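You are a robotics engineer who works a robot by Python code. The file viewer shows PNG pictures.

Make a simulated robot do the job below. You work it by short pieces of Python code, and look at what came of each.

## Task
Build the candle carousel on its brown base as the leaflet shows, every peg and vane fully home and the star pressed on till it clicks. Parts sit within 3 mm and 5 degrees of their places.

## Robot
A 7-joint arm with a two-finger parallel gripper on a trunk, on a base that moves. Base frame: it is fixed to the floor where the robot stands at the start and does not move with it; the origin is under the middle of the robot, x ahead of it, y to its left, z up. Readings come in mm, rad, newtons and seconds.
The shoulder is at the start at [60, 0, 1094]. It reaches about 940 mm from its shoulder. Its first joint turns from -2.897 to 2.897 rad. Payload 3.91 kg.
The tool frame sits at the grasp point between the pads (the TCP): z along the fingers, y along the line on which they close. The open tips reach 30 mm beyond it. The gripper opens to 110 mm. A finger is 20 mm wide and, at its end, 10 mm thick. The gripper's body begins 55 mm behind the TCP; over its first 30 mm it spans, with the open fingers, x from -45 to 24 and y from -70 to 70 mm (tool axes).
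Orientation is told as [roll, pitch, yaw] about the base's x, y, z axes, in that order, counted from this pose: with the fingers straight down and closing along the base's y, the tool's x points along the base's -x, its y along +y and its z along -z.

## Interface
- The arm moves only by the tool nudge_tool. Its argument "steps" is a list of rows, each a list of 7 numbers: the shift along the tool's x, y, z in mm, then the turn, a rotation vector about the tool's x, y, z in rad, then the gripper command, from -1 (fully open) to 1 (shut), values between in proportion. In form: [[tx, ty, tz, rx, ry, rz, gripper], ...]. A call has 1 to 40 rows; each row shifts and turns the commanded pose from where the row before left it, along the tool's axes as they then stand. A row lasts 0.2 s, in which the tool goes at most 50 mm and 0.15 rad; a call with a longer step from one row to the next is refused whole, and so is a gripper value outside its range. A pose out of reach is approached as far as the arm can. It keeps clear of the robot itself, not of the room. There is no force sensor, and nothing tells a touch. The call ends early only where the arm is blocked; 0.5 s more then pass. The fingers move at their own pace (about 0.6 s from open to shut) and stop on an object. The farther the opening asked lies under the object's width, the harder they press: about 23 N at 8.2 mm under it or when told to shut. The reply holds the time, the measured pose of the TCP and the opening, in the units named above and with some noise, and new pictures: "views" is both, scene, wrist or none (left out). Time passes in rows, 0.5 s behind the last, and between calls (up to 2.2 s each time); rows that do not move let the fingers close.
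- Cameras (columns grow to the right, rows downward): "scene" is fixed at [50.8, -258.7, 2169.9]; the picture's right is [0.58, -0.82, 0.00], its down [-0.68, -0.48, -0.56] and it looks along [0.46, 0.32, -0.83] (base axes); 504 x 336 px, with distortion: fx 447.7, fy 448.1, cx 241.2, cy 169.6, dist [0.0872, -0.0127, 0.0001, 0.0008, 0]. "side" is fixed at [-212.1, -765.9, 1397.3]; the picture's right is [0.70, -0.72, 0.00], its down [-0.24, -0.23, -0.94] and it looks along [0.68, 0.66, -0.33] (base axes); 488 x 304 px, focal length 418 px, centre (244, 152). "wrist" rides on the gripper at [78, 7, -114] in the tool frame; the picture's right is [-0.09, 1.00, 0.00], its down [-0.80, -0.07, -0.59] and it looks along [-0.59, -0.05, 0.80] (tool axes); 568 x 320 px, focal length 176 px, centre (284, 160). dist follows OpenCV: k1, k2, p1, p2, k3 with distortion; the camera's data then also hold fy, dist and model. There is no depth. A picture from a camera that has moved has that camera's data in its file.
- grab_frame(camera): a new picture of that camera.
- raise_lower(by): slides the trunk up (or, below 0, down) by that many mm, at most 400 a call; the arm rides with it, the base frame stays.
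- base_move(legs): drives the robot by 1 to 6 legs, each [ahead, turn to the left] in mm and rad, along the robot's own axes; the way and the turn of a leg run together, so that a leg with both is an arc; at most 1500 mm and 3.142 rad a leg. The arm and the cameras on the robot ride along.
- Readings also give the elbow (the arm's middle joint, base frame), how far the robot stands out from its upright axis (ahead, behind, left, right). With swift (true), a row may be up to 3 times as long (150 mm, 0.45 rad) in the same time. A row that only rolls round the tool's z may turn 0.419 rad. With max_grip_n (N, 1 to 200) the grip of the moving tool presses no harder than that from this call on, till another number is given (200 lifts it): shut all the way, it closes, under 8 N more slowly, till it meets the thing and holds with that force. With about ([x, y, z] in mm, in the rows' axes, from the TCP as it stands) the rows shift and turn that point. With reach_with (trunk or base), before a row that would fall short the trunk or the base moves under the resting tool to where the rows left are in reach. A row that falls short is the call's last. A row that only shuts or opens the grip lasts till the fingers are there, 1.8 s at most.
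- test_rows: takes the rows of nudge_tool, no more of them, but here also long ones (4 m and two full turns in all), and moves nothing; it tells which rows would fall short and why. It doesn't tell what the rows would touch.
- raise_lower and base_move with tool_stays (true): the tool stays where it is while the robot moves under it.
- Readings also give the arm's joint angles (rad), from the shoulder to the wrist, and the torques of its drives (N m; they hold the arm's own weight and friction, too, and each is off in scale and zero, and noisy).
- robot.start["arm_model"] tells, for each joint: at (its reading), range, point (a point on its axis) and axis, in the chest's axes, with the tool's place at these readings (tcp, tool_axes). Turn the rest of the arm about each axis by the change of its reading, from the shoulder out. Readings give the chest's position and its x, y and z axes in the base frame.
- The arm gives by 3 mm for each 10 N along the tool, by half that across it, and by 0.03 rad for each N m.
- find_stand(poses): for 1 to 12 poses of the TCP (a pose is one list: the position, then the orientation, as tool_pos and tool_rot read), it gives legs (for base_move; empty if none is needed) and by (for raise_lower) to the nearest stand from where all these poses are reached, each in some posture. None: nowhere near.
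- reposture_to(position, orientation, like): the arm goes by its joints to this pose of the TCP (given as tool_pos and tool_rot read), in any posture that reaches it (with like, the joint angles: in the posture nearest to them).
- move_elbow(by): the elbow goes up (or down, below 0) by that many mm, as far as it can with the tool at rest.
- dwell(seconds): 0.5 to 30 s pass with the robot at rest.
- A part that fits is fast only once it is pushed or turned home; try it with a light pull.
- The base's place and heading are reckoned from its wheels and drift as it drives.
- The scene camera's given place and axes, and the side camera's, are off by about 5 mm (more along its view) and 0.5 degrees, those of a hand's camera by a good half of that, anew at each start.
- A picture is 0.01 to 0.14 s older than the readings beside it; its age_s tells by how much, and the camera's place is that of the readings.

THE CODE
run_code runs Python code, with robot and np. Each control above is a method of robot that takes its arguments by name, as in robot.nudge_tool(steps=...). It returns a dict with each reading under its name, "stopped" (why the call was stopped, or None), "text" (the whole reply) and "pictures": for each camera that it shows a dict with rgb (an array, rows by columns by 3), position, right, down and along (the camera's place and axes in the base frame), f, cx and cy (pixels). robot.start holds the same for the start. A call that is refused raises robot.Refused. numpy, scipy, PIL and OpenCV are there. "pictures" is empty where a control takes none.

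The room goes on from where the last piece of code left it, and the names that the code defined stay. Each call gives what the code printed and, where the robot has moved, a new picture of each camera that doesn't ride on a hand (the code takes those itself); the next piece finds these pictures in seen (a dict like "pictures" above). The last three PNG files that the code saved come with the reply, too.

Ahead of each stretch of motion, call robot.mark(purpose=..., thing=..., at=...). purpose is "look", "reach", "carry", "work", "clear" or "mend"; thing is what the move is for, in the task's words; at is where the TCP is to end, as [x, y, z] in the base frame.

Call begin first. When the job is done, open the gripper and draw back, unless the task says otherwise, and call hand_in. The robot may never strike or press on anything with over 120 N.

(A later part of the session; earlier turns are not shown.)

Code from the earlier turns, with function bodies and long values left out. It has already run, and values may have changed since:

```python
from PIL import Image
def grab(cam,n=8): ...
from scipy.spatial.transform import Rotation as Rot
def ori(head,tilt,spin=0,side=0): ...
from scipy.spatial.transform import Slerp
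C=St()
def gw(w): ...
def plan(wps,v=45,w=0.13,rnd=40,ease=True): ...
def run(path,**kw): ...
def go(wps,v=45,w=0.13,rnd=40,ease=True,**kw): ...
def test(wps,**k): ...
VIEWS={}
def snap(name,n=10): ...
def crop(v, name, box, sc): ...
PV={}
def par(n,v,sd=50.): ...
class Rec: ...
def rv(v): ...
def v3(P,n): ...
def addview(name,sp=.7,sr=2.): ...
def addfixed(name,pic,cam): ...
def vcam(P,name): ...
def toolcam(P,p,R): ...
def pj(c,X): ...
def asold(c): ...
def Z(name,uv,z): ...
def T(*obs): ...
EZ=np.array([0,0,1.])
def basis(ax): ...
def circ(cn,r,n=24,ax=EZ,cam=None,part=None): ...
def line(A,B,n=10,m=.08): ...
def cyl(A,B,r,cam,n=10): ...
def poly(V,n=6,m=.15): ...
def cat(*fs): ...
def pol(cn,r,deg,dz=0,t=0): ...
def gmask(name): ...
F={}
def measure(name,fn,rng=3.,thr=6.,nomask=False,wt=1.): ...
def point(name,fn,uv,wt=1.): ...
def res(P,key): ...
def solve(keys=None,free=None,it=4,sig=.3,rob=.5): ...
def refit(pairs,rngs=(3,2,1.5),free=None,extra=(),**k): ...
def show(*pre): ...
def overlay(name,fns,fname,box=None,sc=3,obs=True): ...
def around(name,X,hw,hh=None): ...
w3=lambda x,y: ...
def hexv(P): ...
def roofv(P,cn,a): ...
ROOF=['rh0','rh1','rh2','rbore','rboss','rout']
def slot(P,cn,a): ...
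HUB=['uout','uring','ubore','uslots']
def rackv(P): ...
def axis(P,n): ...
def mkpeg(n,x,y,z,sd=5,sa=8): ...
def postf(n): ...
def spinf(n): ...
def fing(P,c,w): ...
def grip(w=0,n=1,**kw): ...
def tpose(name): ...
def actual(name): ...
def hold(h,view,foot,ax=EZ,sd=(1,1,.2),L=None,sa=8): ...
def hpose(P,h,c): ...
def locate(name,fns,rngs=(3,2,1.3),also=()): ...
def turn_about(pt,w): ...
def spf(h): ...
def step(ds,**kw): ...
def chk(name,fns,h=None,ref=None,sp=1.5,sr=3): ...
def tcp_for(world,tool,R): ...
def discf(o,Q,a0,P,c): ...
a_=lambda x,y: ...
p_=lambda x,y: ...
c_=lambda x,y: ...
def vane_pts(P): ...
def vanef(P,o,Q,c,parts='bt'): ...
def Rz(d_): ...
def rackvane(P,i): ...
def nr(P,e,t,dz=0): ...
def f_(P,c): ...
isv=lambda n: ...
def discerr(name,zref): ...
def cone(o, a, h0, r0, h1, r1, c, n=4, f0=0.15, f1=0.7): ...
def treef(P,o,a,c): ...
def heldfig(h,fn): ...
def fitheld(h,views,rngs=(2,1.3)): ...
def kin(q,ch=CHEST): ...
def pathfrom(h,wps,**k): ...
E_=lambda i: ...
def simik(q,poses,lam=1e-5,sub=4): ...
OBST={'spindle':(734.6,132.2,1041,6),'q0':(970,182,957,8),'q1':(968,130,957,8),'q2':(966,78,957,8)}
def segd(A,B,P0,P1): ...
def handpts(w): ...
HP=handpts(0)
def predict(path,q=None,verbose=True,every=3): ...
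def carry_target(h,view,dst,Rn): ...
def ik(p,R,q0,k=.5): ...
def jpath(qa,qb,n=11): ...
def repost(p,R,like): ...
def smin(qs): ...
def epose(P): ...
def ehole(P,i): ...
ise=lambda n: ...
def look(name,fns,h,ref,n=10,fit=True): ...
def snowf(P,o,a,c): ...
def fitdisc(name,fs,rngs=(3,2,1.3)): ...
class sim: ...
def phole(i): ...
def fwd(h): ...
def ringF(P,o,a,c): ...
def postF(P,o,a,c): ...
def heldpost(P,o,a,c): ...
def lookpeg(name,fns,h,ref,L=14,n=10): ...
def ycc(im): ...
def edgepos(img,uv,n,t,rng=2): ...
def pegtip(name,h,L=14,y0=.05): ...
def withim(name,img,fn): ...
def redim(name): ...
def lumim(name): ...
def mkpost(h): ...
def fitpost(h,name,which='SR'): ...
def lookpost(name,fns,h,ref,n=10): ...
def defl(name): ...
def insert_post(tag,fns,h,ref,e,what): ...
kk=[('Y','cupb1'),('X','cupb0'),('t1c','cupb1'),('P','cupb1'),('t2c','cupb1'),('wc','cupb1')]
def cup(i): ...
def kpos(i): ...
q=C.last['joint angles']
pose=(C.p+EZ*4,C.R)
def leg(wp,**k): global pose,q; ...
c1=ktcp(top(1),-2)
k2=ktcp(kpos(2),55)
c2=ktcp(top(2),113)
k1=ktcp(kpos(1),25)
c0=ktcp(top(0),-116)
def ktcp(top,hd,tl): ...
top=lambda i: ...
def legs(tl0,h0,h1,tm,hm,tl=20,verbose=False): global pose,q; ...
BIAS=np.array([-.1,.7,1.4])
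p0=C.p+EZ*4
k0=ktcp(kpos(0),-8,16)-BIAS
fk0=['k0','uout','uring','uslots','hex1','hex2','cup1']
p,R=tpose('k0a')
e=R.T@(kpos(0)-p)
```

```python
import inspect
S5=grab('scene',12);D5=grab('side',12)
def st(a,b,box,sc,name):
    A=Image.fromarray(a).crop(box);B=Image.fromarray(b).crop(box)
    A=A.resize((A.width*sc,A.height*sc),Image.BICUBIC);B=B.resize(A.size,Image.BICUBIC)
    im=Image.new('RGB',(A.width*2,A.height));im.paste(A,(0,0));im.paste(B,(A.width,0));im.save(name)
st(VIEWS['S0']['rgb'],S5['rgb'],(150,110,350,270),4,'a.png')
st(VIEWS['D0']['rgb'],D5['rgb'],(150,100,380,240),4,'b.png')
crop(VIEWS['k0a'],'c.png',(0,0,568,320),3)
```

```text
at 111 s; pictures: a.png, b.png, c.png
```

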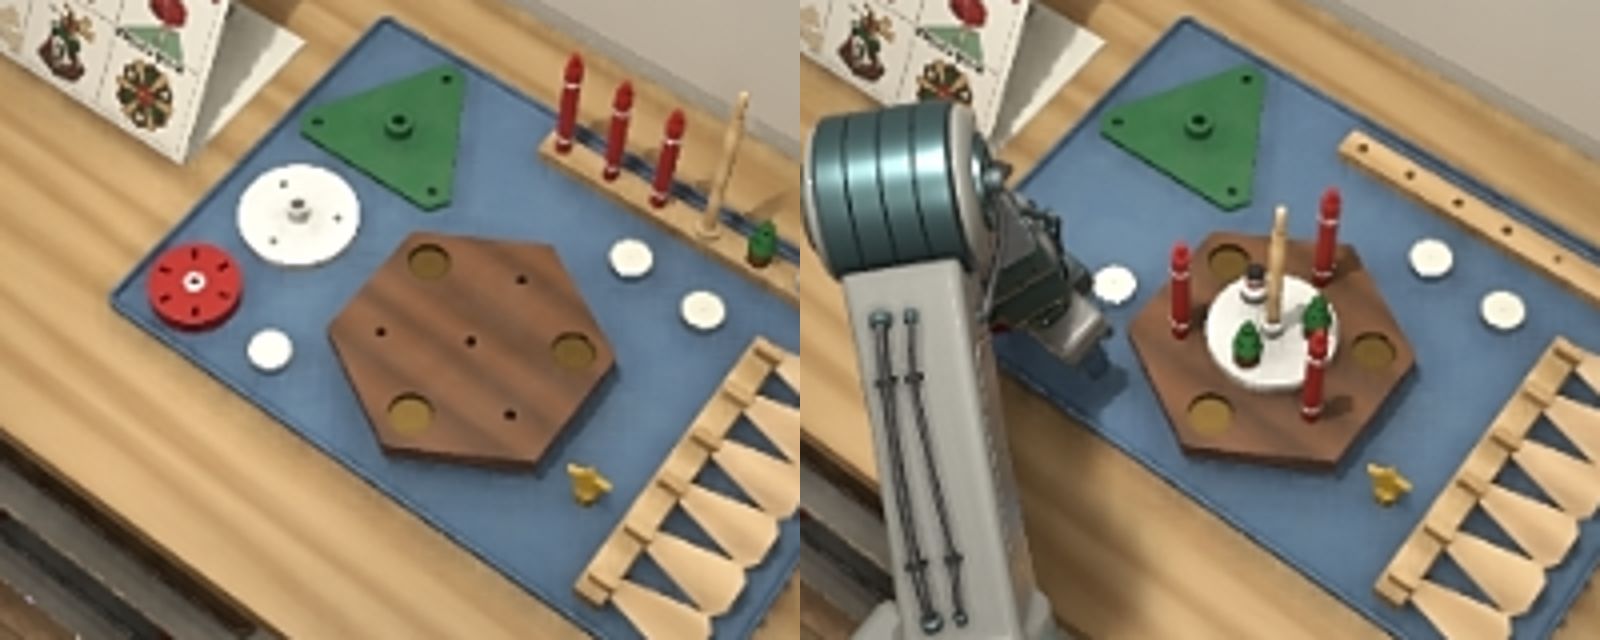

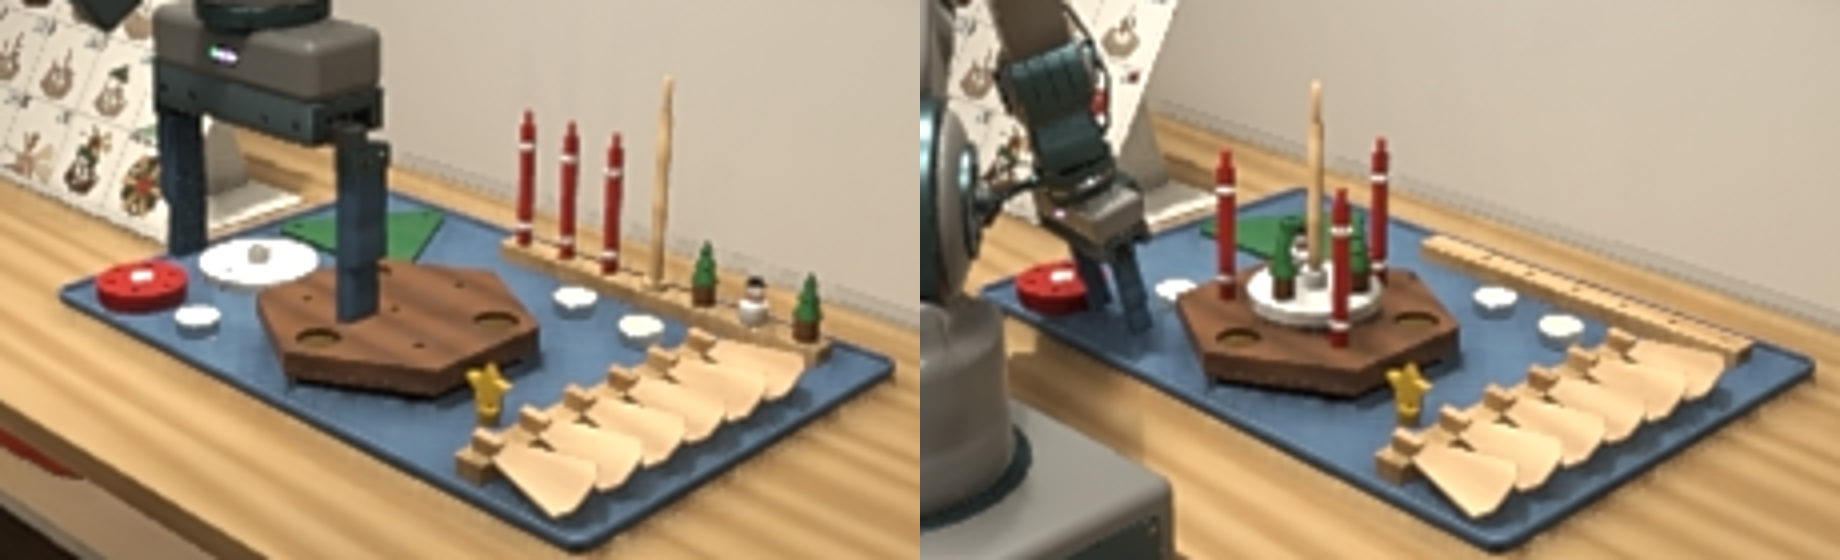

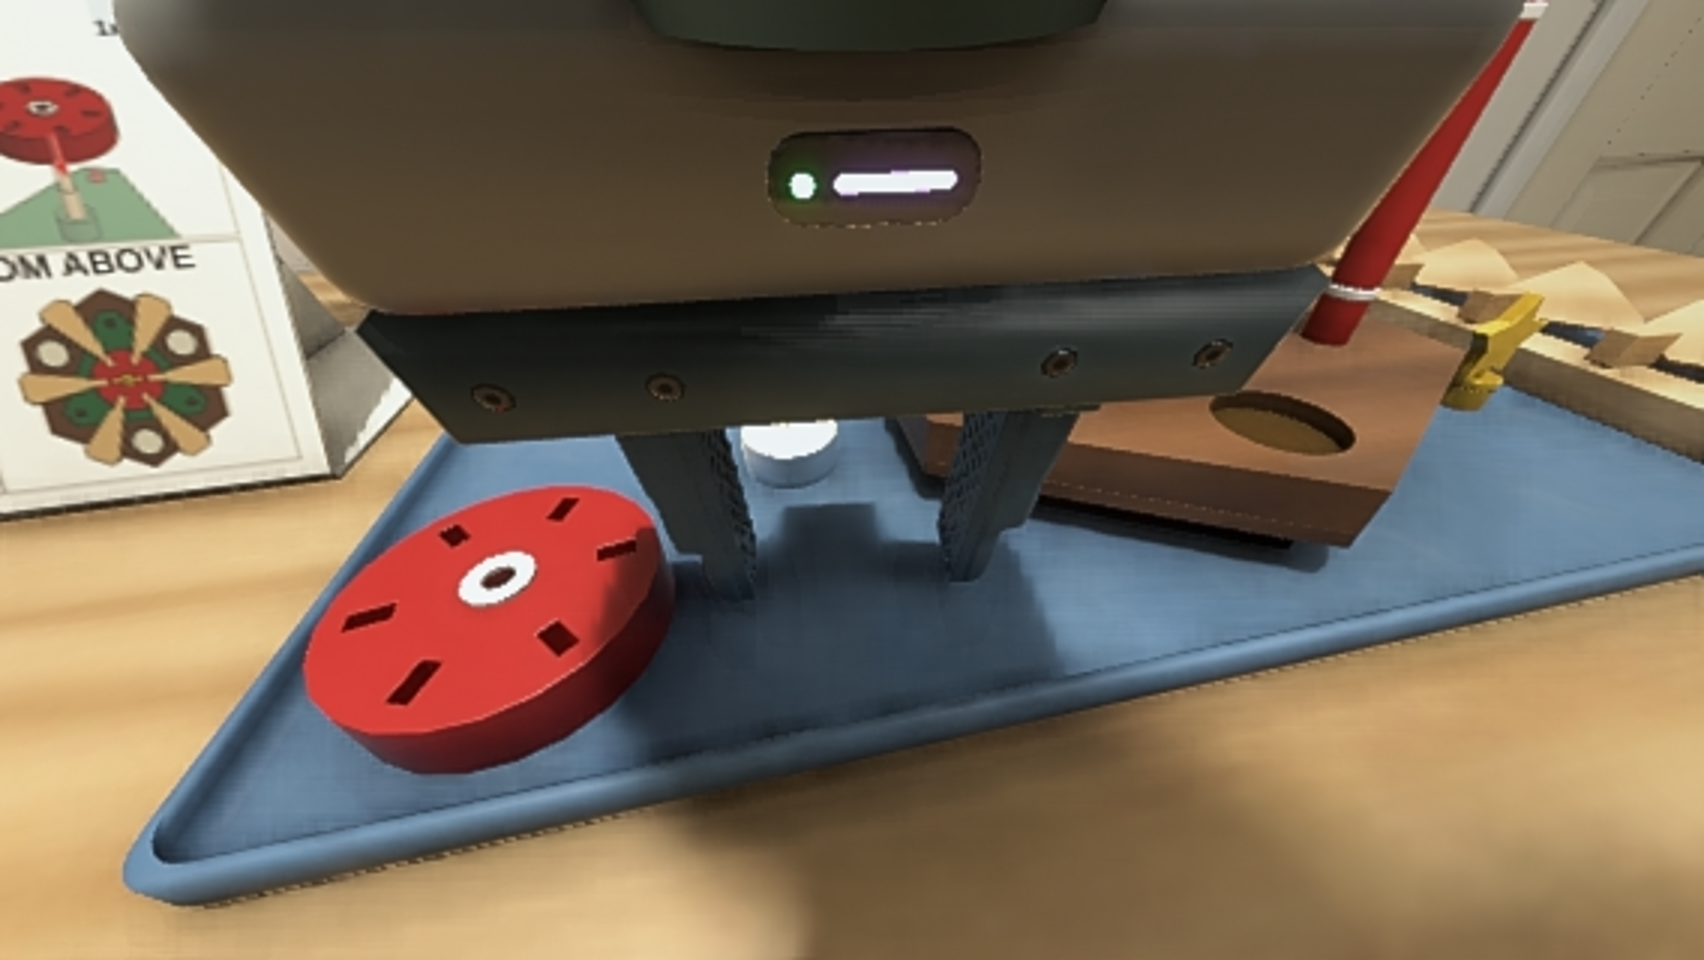

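```python
addfixed('S5',S5,'scene');addfixed('D5',D5,'side')
print(Z('k0a',(263,146),822.7), Z('S5',(150+(1114-800)/4-.5,110+283/4-.5),822.7))
ims=[]
for nm in ['q1f','q0a','q0b','q0c','q0d','q0e','q0f']:
    v=VIEWS[nm]; print(nm,v['r'].get('time'),v['cp'].round(), pj(PV,nm,np.array([kpos(0)])) if False else '')
W=Image.new('RGB',(568*3,320*3))
for i,nm in enumerate(['q1c','q1d','q1e','q1f','q0a','q0b','q0c','q0e','q0f']):
    W.paste(Image.fromarray(VIEWS[nm]['rgb'][::-1,::-1].copy()),((i%3)*568,(i//3)*320))
W.save('a.png')
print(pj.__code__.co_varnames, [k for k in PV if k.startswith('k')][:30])
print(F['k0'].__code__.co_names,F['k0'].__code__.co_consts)
```

```text
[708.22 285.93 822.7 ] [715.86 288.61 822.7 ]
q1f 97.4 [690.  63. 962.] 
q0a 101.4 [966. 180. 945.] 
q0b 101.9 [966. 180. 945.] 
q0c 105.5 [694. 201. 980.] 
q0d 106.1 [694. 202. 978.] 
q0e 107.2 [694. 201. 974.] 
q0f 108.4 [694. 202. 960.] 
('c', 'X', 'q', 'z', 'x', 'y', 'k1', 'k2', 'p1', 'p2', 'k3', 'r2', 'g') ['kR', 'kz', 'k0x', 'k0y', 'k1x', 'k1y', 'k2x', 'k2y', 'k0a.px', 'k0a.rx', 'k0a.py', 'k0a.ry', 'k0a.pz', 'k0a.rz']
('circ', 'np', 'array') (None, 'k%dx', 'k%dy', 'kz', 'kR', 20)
at 111 s; pictures: a.png
```

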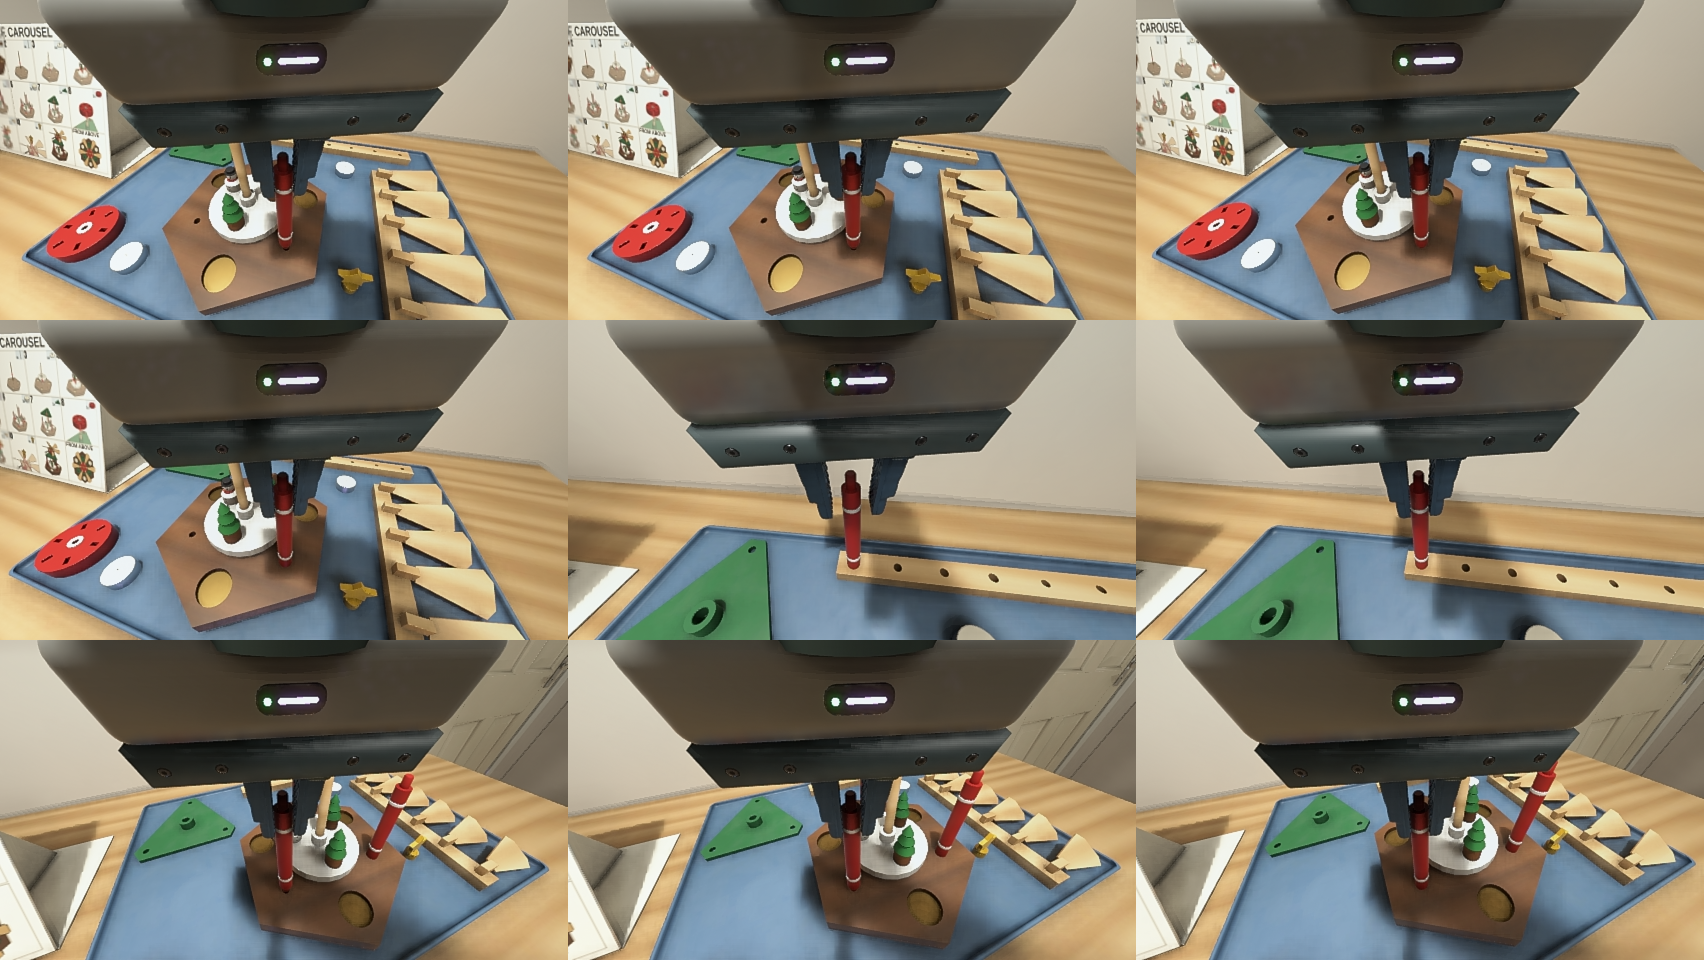

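```python
print(F['k0'], len(HP), HP.min(0),HP.max(0))
for zz in sorted(set(HP[:,2].round())): 
    m=HP[:,2].round()==zz; print(zz,HP[m].min(0)[:2],HP[m].max(0)[:2])
par('k3x',711,20);par('k3y',287,20)
kp3=lambda P:np.array([P['k3x'],P['k3y'],P['kz']])
F['k3']=lambda P,c:circ(kp3(P),P['kR'],n=24) if False else None
import dis
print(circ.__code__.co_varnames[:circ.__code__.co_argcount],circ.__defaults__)
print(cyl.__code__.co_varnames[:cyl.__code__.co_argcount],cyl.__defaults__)
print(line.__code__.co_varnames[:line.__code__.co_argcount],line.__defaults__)
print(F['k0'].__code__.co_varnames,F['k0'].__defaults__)
dis.dis(F['k0'])
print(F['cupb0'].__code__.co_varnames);dis.dis(F['cupb0'])
```

```text
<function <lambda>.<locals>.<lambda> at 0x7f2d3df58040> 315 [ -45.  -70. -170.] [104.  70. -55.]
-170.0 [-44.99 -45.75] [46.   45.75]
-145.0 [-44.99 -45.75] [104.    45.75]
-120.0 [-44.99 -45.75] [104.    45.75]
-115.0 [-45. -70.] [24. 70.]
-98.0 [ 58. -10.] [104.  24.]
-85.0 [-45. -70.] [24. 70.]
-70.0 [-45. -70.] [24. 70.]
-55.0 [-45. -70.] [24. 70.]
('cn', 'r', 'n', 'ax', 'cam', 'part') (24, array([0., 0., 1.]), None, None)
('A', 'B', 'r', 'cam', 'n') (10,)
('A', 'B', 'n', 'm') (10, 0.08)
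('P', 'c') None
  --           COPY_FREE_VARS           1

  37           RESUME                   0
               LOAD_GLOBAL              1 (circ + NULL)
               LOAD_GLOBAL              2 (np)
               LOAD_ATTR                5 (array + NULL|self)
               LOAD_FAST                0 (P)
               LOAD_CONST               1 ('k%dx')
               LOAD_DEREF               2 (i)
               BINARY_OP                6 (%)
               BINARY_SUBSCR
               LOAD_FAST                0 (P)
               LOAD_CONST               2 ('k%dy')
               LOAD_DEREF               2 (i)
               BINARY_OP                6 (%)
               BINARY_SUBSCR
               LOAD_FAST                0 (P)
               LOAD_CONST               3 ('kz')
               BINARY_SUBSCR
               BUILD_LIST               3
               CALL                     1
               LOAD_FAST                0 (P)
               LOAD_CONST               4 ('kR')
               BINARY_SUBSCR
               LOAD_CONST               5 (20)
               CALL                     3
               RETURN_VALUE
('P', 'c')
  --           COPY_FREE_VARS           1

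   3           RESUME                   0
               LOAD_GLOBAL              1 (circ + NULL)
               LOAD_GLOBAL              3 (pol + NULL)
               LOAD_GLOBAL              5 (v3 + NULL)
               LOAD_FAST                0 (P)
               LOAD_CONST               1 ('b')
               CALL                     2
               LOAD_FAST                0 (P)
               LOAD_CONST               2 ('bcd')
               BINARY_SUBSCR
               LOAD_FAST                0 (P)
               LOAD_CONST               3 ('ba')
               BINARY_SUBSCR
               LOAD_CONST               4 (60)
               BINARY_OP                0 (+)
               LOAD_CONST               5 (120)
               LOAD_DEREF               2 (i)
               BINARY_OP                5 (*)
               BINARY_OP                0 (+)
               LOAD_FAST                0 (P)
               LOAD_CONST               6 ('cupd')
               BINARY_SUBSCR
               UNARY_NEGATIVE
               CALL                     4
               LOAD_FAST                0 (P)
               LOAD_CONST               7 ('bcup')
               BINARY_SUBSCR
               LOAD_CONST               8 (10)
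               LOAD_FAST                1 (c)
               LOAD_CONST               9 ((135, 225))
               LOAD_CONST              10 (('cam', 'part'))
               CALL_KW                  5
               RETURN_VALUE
at 111 s; pictures: none, as the robot has not moved
```

```python
def mkcand(nm):
    kp=lambda P:np.array([P[nm+'x'],P[nm+'y'],P['kz']])
    F[nm]=lambda P,c:circ(kp(P),P['kR'],24)
    F[nm+'n']=lambda P,c:circ(kp(P),P['kR'],12,cam=c,part=(-80,80))
    F[nm+'b']=lambda P,c:circ(kp(P)-EZ*15.5,P['kR'],12,cam=c,part=(-70,70))
    F[nm+'s']=lambda P,c:cyl(kp(P)-EZ*14,kp(P)-EZ*1,P['kR'],c,5)
mkcand('k3')
PV['k3x']=709.;PV['k3y']=286.
overlay('k0a',['k3n','k3b','k3s'],'a.png',(235,125,295,175),14,obs=False)
pr=[('k0a',f) for f in ['k3n','k3b','k3s']]
refit(pr,(3,2,1.3),free=lambda n:n in('k3x','k3y'))
print(PV['k3x'],PV['k3y'])
overlay('k0a',['k3n','k3b','k3s'],'b.png',(235,125,295,175),14)
overlay('S5',['k3','k1','k2']+ROOF+['hex%d'%i for i in range(6)],'c.png',(200,110,350,240),8,obs=False)
```

```text
714.3403018614056 284.9768975234186
at 111 s; pictures: a.png, b.png, c.png
```

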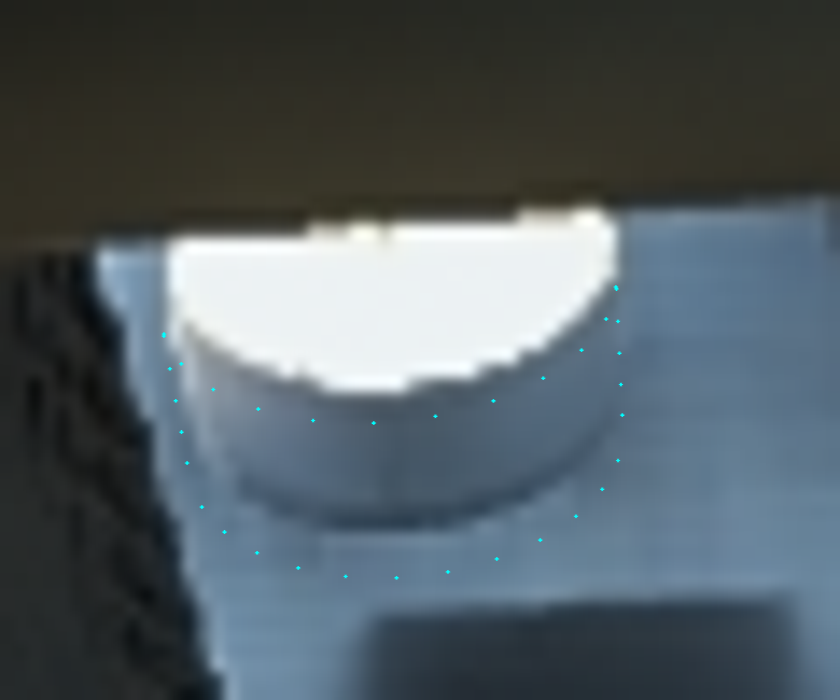

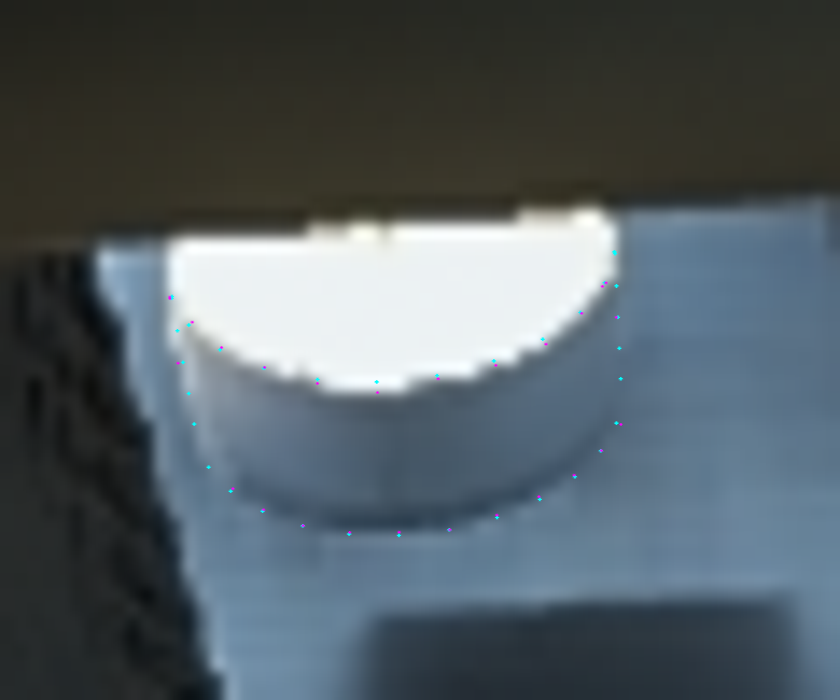

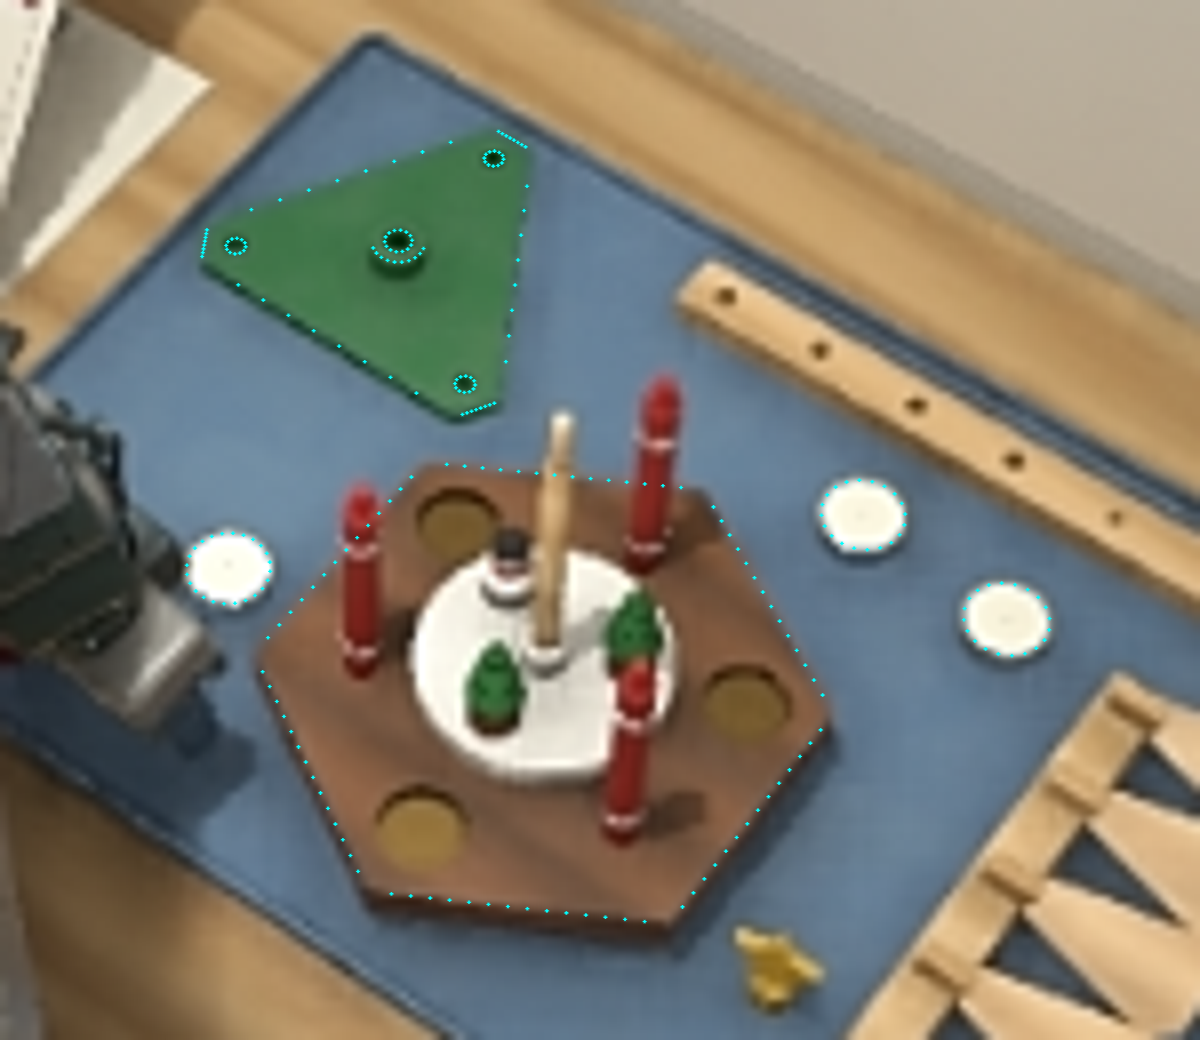

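```python
def boxpts(x0,x1,y0,y1,z0,z1,d=5):
    g=[np.linspace(a,b,max(2,int(np.ceil((b-a)/d))+1)) for a,b in((x0,x1),(y0,y1),(z0,z1))]
    X=np.stack(np.meshgrid(*g,indexing='ij'),-1).reshape(-1,3)
    m=(X[:,0]==x0)|(X[:,0]==x1)|(X[:,1]==y0)|(X[:,1]==y1)|(X[:,2]==z0)|(X[:,2]==z1)
    return X[m]
BODY=np.vstack([boxpts(-45,24,-70,70,-115,-55),HP])
def fingers(w):
    a=np.vstack([boxpts(-10,10,w/2,w/2+10,-2,30,4),boxpts(-12,12,w/2,w/2+20,-55,-2,5)])
    return np.vstack([a,a*[1,-1,1]])
def dcyl(X,x,y,z1,r,z0=800):
    dr=np.hypot(X[:,0]-x,X[:,1]-y)-r;dz=np.maximum(X[:,2]-z1,z0-X[:,2])
    return np.where((dr<0)&(dz<0),np.maximum(dr,dz),np.hypot(np.maximum(dr,0),np.maximum(dz,0))).min()
def dhex(X):
    d=X[:,:2]-[734.45,131.96];a=np.radians(-1.88+30+60*np.arange(6))
    dr=(d@np.array([np.cos(a),np.sin(a)])).max(1)-125*np.cos(np.pi/6);dz=X[:,2]-842.6
    return np.where((dr<0)&(dz<0),np.maximum(dr,dz),np.hypot(np.maximum(dr,0),np.maximum(dz,0))).min()
LOW=dict(hub=(652.6,372.3,826.7,42),star=(676,-18,862,22),disc=(734.5,132,862.3,56),k1=(901,67.8,822.7,19),k2=(889.5,-11.6,822.7,19),roof=(904.6,324.5,831,13))
def clear2(path,held=None,w0=None,skip=(),sub=3):
    best={};prev=(C.p,C.R)
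    for p,R,g in path:
        w=(1-g)/2*110 if w0 is None else w0
        sl=Slerp([0,1],Rot.from_matrix([prev[1],R]))
        for t in np.arange(1,sub+1)/sub:
            pp=prev[0]*(1-t)+p*t;RR=sl(t).as_matrix()
            sets={'body':BODY,'fing':fingers(w)}
            if held is not None: sets['held']=held
            for sn,S in sets.items():
                X=pp+S@RR.T
                ds={k:dcyl(X,*o) for k,o in {**OBST,**LOW}.items() if k not in skip};ds['base']=dhex(X);ds['mat']=X[:,2].min()-807.2
                for k,d in ds.items(): best[(sn,k)]=min(best.get((sn,k),1e9),d)
        prev=(p,R)
    print('clear',{'%s/%s'%k:round(v,1) for k,v in sorted(best.items(),key=lambda t:t[1]) if v<30})
print(OBST,gw(54),gw(0))
kN=np.array([PV['k3x'],PV['k3y'],PV['kz']])
for hd in(-40,-50,-60):
    kk=ktcp(kN,hd,16)
    pa=plan([(C.p+EZ*22+np.array([0,2,0]),),(kk+EZ*26+np.array([-8,14,0]),ori(hd,16),54),(kk+EZ*16,),(kk,)],v=[20,35,20,14],rnd=[15,10,5,0])
    print(hd,kk);predict(pa);clear2(pa)
```

```text
{'spindle': (734.6, 132.2, 1041, 6), 'tree1': (697.6, 133.5, 925, 13), 'snow': (754.7, 163.7, 905, 13), 'tree2': (752.4, 99.8, 925, 13), 'P0': (812.4, 129.4, 977, 8), 'P2': (693.2, 65.7, 977, 8), 'P1': (697.7, 200.8, 977, 8)} 0.018181818181818188 1.0
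-40 [712.31 286.68 847.13]
rows 9 end q [-0.81  0.87 -0.24  1.69 -0.18  0.54  1.52] elbow [ 461.  223. 1310.] 
 margin [2.02 1.18 2.33 0.52 2.45 1.43 1.49] max step [0.02 0.04 0.02 0.08 0.05 0.07 0.07] 
 clear(arm,hand) {'spindle': (140, 89), 'tree1': (158, 69), 'snow': (160, 71), 'tree2': (198, 119), 'P0': (187, 142), 'P2': (195, 136), 'P1': (79, 9)}
clear {'fing/base': np.float64(5.5), 'fing/mat': np.float64(8.3), 'body/P1': np.float64(8.7), 'fing/hub': np.float64(15.2)}
-50 [712.63 287.01 847.13]
rows 10 end q [-0.84  0.9  -0.27  1.65 -0.12  0.61  1.63] elbow [ 459.  231. 1303.] 
 margin [1.99 1.16 2.29 0.52 2.45 1.37 1.37] max step [0.02 0.03 0.02 0.07 0.05 0.07 0.08] 
 clear(arm,hand) {'spindle': (145, 99), 'tree1': (162, 70), 'snow': (163, 81), 'tree2': (202, 129), 'P0': (189, 149), 'P2': (195, 136), 'P1': (84, 21)}
clear {'fing/base': np.float64(8.0), 'fing/mat': np.float64(8.3), 'fing/hub': np.float64(15.6), 'body/P1': np.float64(20.4)}
-60 [713.01 287.28 847.13]
rows 12 end q [-0.85  0.92 -0.3   1.61 -0.06  0.68  1.75] elbow [ 459.  237. 1295.] 
 margin [1.98 1.14 2.26 0.52 2.45 1.3  1.25] max step [0.02 0.03 0.02 0.06 0.05 0.07 0.07] 
 clear(arm,hand) {'spindle': (148, 102), 'tree1': (162, 70), 'snow': (164, 87), 'tree2': (205, 131), 'P0': (189, 150), 'P2': (195, 136), 'P1': (89, 31)}
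clear {'fing/mat': np.float64(8.3), 'fing/base': np.float64(11.6), 'fing/hub': np.float64(15.9)}
at 111 s; pictures: none, as the robot has not moved
```

```python
hd=-55
kk=ktcp(kN,hd,16)-BIAS*[1,1,0]
pa=plan([(C.p+EZ*22+np.array([0,2,0]),),(kk+EZ*26+np.array([-8,14,0]),ori(hd,16),54),(kk+EZ*16,),(kk-EZ*1.3,)],v=[20,35,20,14],rnd=[15,10,5,0])
predict(pa);clear2(pa)
robot.mark(purpose='mend',thing='candle (found at a new place)',at=[float(x) for x in pa[-1][0]])
run(pa)
snap('k0b');addview('k0b',1.5,3)
crop(VIEWS['k0b'],'a.png',(0,0,568,320),3)
overlay('k0b',['k3','k3b','k3s'],'b.png',(230,140,340,230),10,obs=False)
```

```text
rows 11 end q [-0.84  0.91 -0.29  1.63 -0.09  0.64  1.69] elbow [ 459.  234. 1299.] 
 margin [1.99 1.15 2.27 0.52 2.45 1.33 1.31] max step [0.03 0.03 0.02 0.07 0.05 0.07 0.08] 
 clear(arm,hand) {'spindle': (146, 102), 'tree1': (162, 70), 'snow': (162, 84), 'tree2': (203, 131), 'P0': (188, 150), 'P2': (195, 136), 'P1': (85, 25)}
clear {'fing/mat': np.float64(7.0), 'fing/base': np.float64(8.9), 'fing/hub': np.float64(15.8), 'body/P1': np.float64(25.4)}
t 114.0 cmd [712.92 286.45 845.83] meas-cmd [ 1.58 -0.65  0.87] fk-cmd [-0.2   0.99  3.13] drot(mrad) [-2.  1.  2.] w 53.8 stop None
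   q [-0.834, 0.909, -0.272, 1.621, -0.105, 0.649, 1.702] tau [-0.11, -23.4, -3.12, -5.53, -0.14, -0.05, 0.01] chest [176.4, -0.5, 1095.9]
at 114 s; pictures: scene, side, a.png, b.png
```

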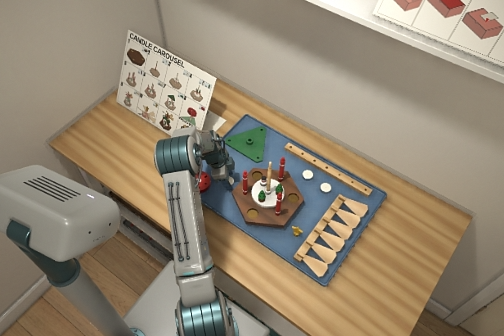

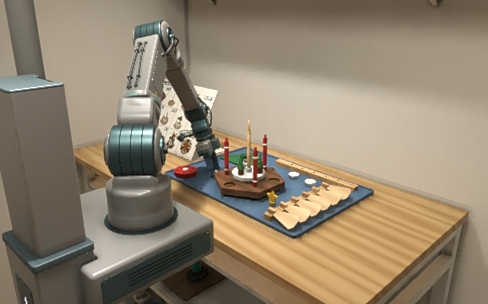

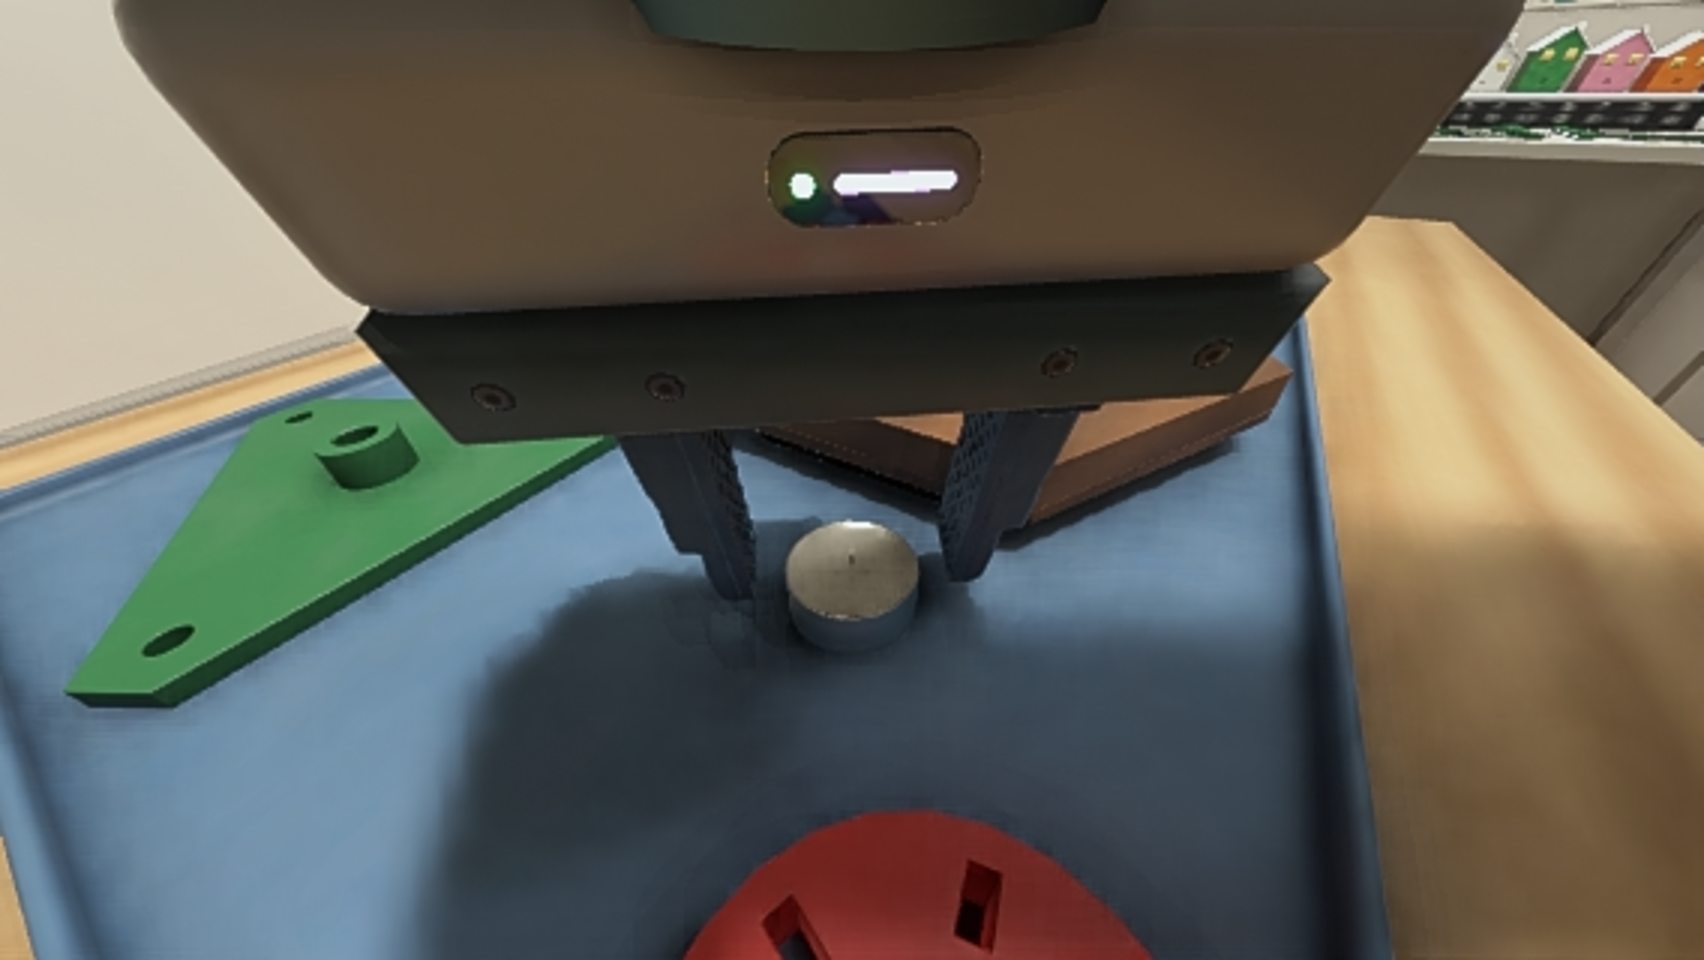

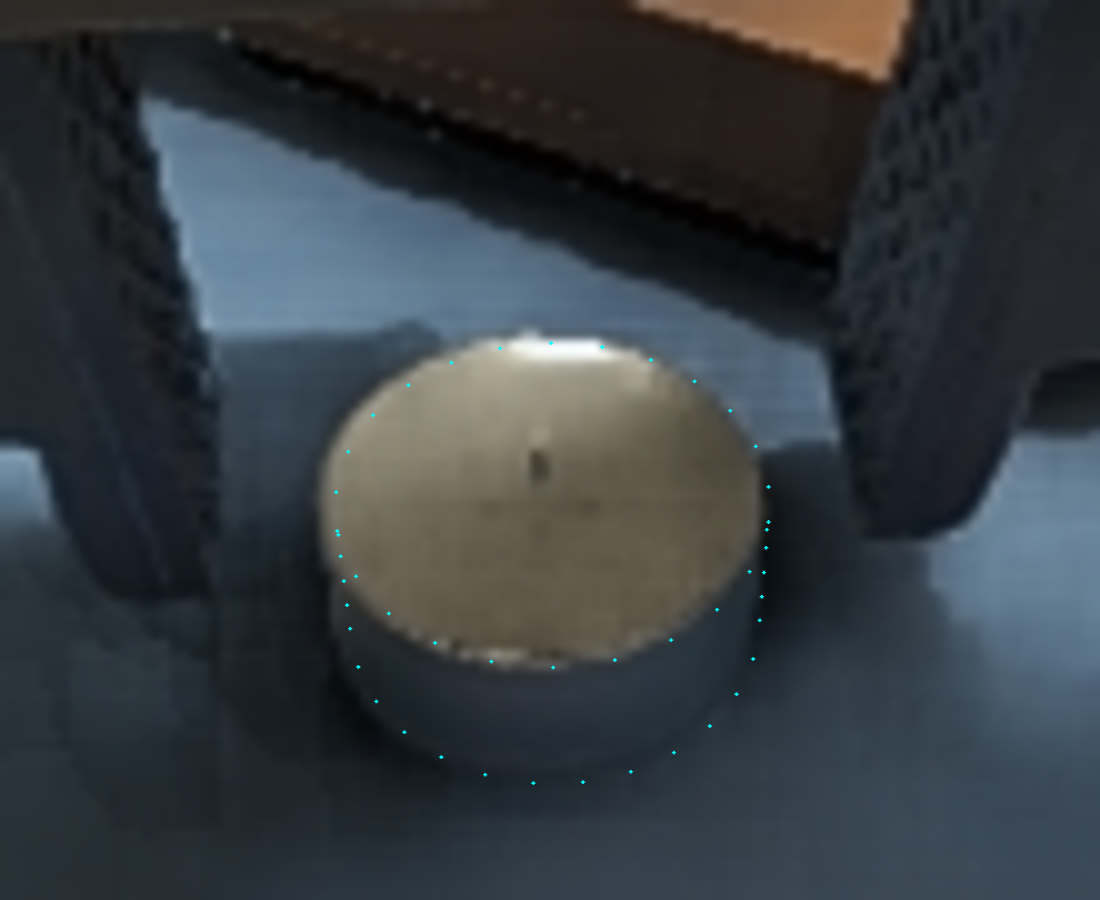

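```python
HEX=['hex%d'%i for i in range(6)]
pr,_=locate('k0b',ROOF+['uout','uslots','hex1','hex2'])
par('k4x',PV['k3x'],5);par('k4y',PV['k3y'],5);mkcand('k4')
refit([('k0b','k4')],(3,2,1.3),free=lambda n:n in('k4x','k4y','kR'))
print(PV['k4x'],PV['k4y'],PV['kR'],PV['kz'])
p,R=tpose('k0b');print('candle top in tool',R.T@(np.array([PV['k4x'],PV['k4y'],PV['kz']])-p))
overlay('k0b',['k4','k4b','k4s']+ROOF+HUB+HEX,'a.png',(0,100,460,320),4)
```

```text
k0b actual-cmd [0.28 0.82 1.75] rot mrad [-2.2  4.   2. ]
714.414649176717 285.07965571020185 18.91248817987456 822.7345451107809
candle top in tool [ 4.44 -0.15 24.58]
at 114 s; pictures: a.png
```

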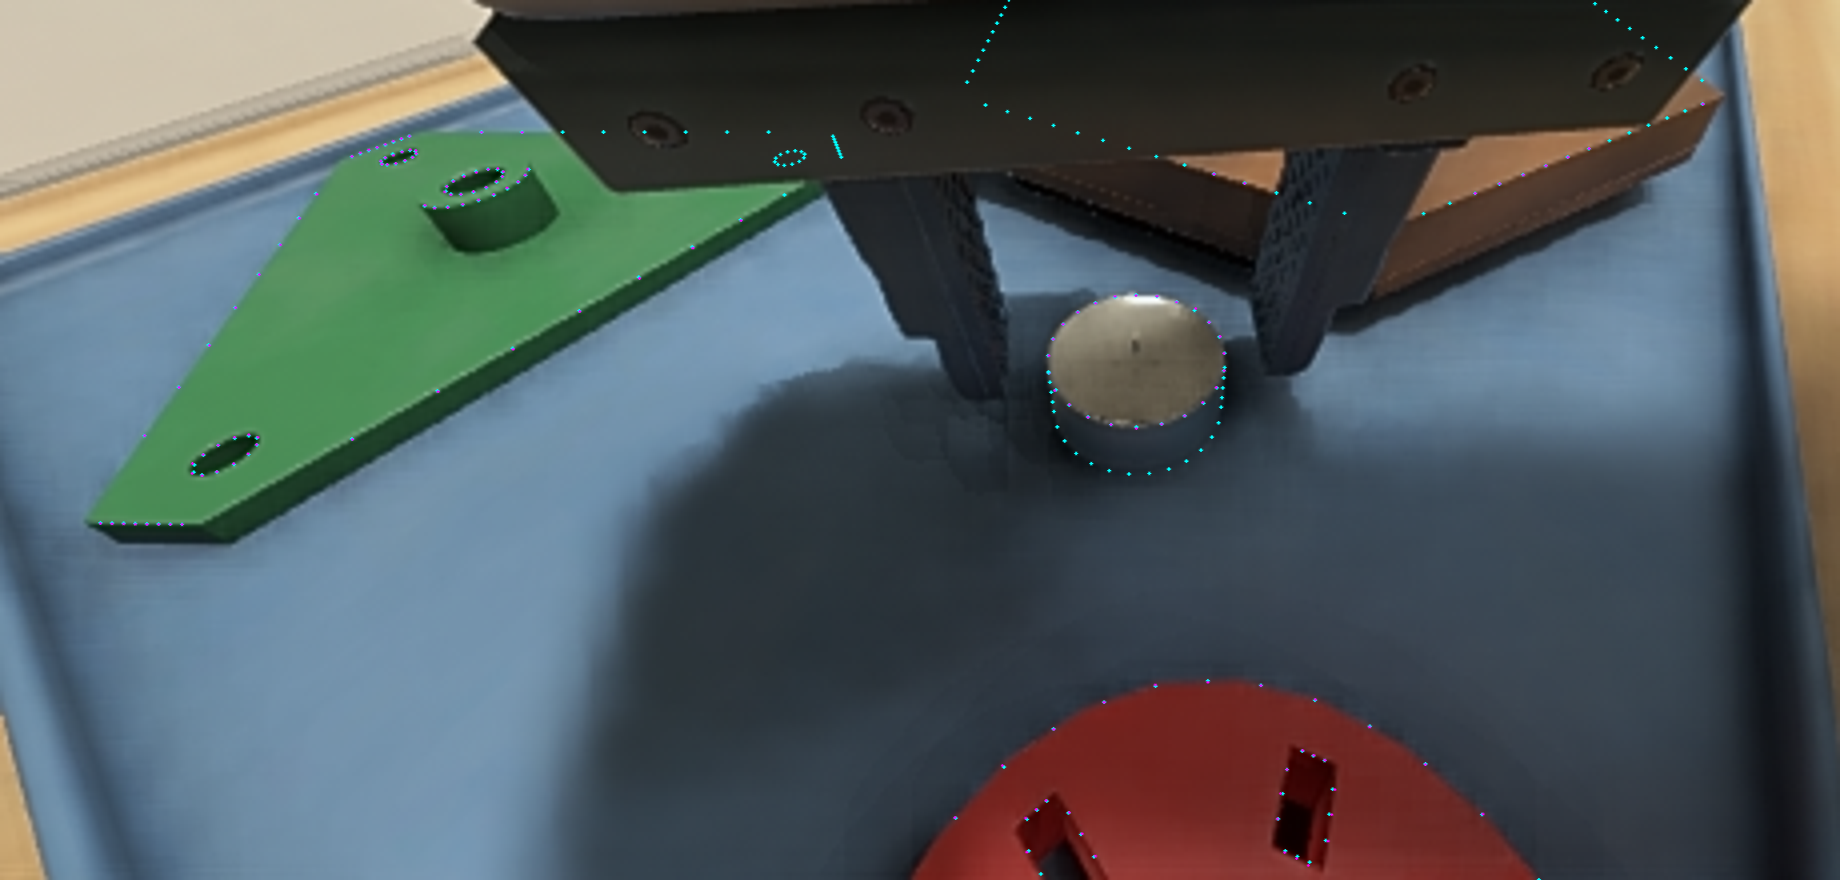

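```python
robot.mark(purpose='reach',thing='candle',at=[float(x) for x in C.p])
grip(0)
snap('k0c');addview('k0c',1.5,3);locate('k0c',ROOF+['uout','uslots','hex1','hex2'])
par('k5x',PV['k4x'],5);par('k5y',PV['k4y'],5);mkcand('k5')
refit([('k0c','k5')],(3,2,1.3),free=lambda n:n in('k5x','k5y'))
p,R=tpose('k0c');kt=np.array([PV['k5x'],PV['k5y'],PV['kz']]);print(kt,'candle top in tool',R.T@(kt-p))
overlay('k0c',['k5','k5b','k5s'],'a.png',(230,140,340,230),10)
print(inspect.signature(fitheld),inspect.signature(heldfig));
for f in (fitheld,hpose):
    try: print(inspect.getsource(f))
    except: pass
```

```text
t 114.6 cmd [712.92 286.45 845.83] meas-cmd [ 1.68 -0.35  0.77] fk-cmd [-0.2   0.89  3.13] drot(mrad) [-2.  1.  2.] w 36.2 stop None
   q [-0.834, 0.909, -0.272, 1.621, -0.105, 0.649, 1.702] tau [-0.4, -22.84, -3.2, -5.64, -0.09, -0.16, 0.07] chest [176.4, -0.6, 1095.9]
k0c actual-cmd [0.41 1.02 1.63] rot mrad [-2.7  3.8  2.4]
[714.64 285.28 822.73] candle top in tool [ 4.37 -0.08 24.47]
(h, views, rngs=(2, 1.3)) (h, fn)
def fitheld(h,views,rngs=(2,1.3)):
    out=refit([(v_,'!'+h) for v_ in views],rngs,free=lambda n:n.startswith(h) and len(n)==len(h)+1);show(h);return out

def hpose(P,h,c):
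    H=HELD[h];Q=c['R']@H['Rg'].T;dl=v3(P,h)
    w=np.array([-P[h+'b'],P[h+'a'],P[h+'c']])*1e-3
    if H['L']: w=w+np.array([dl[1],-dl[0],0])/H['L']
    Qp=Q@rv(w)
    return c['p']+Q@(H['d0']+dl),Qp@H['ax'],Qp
at 115 s; pictures: scene, side, a.png
```

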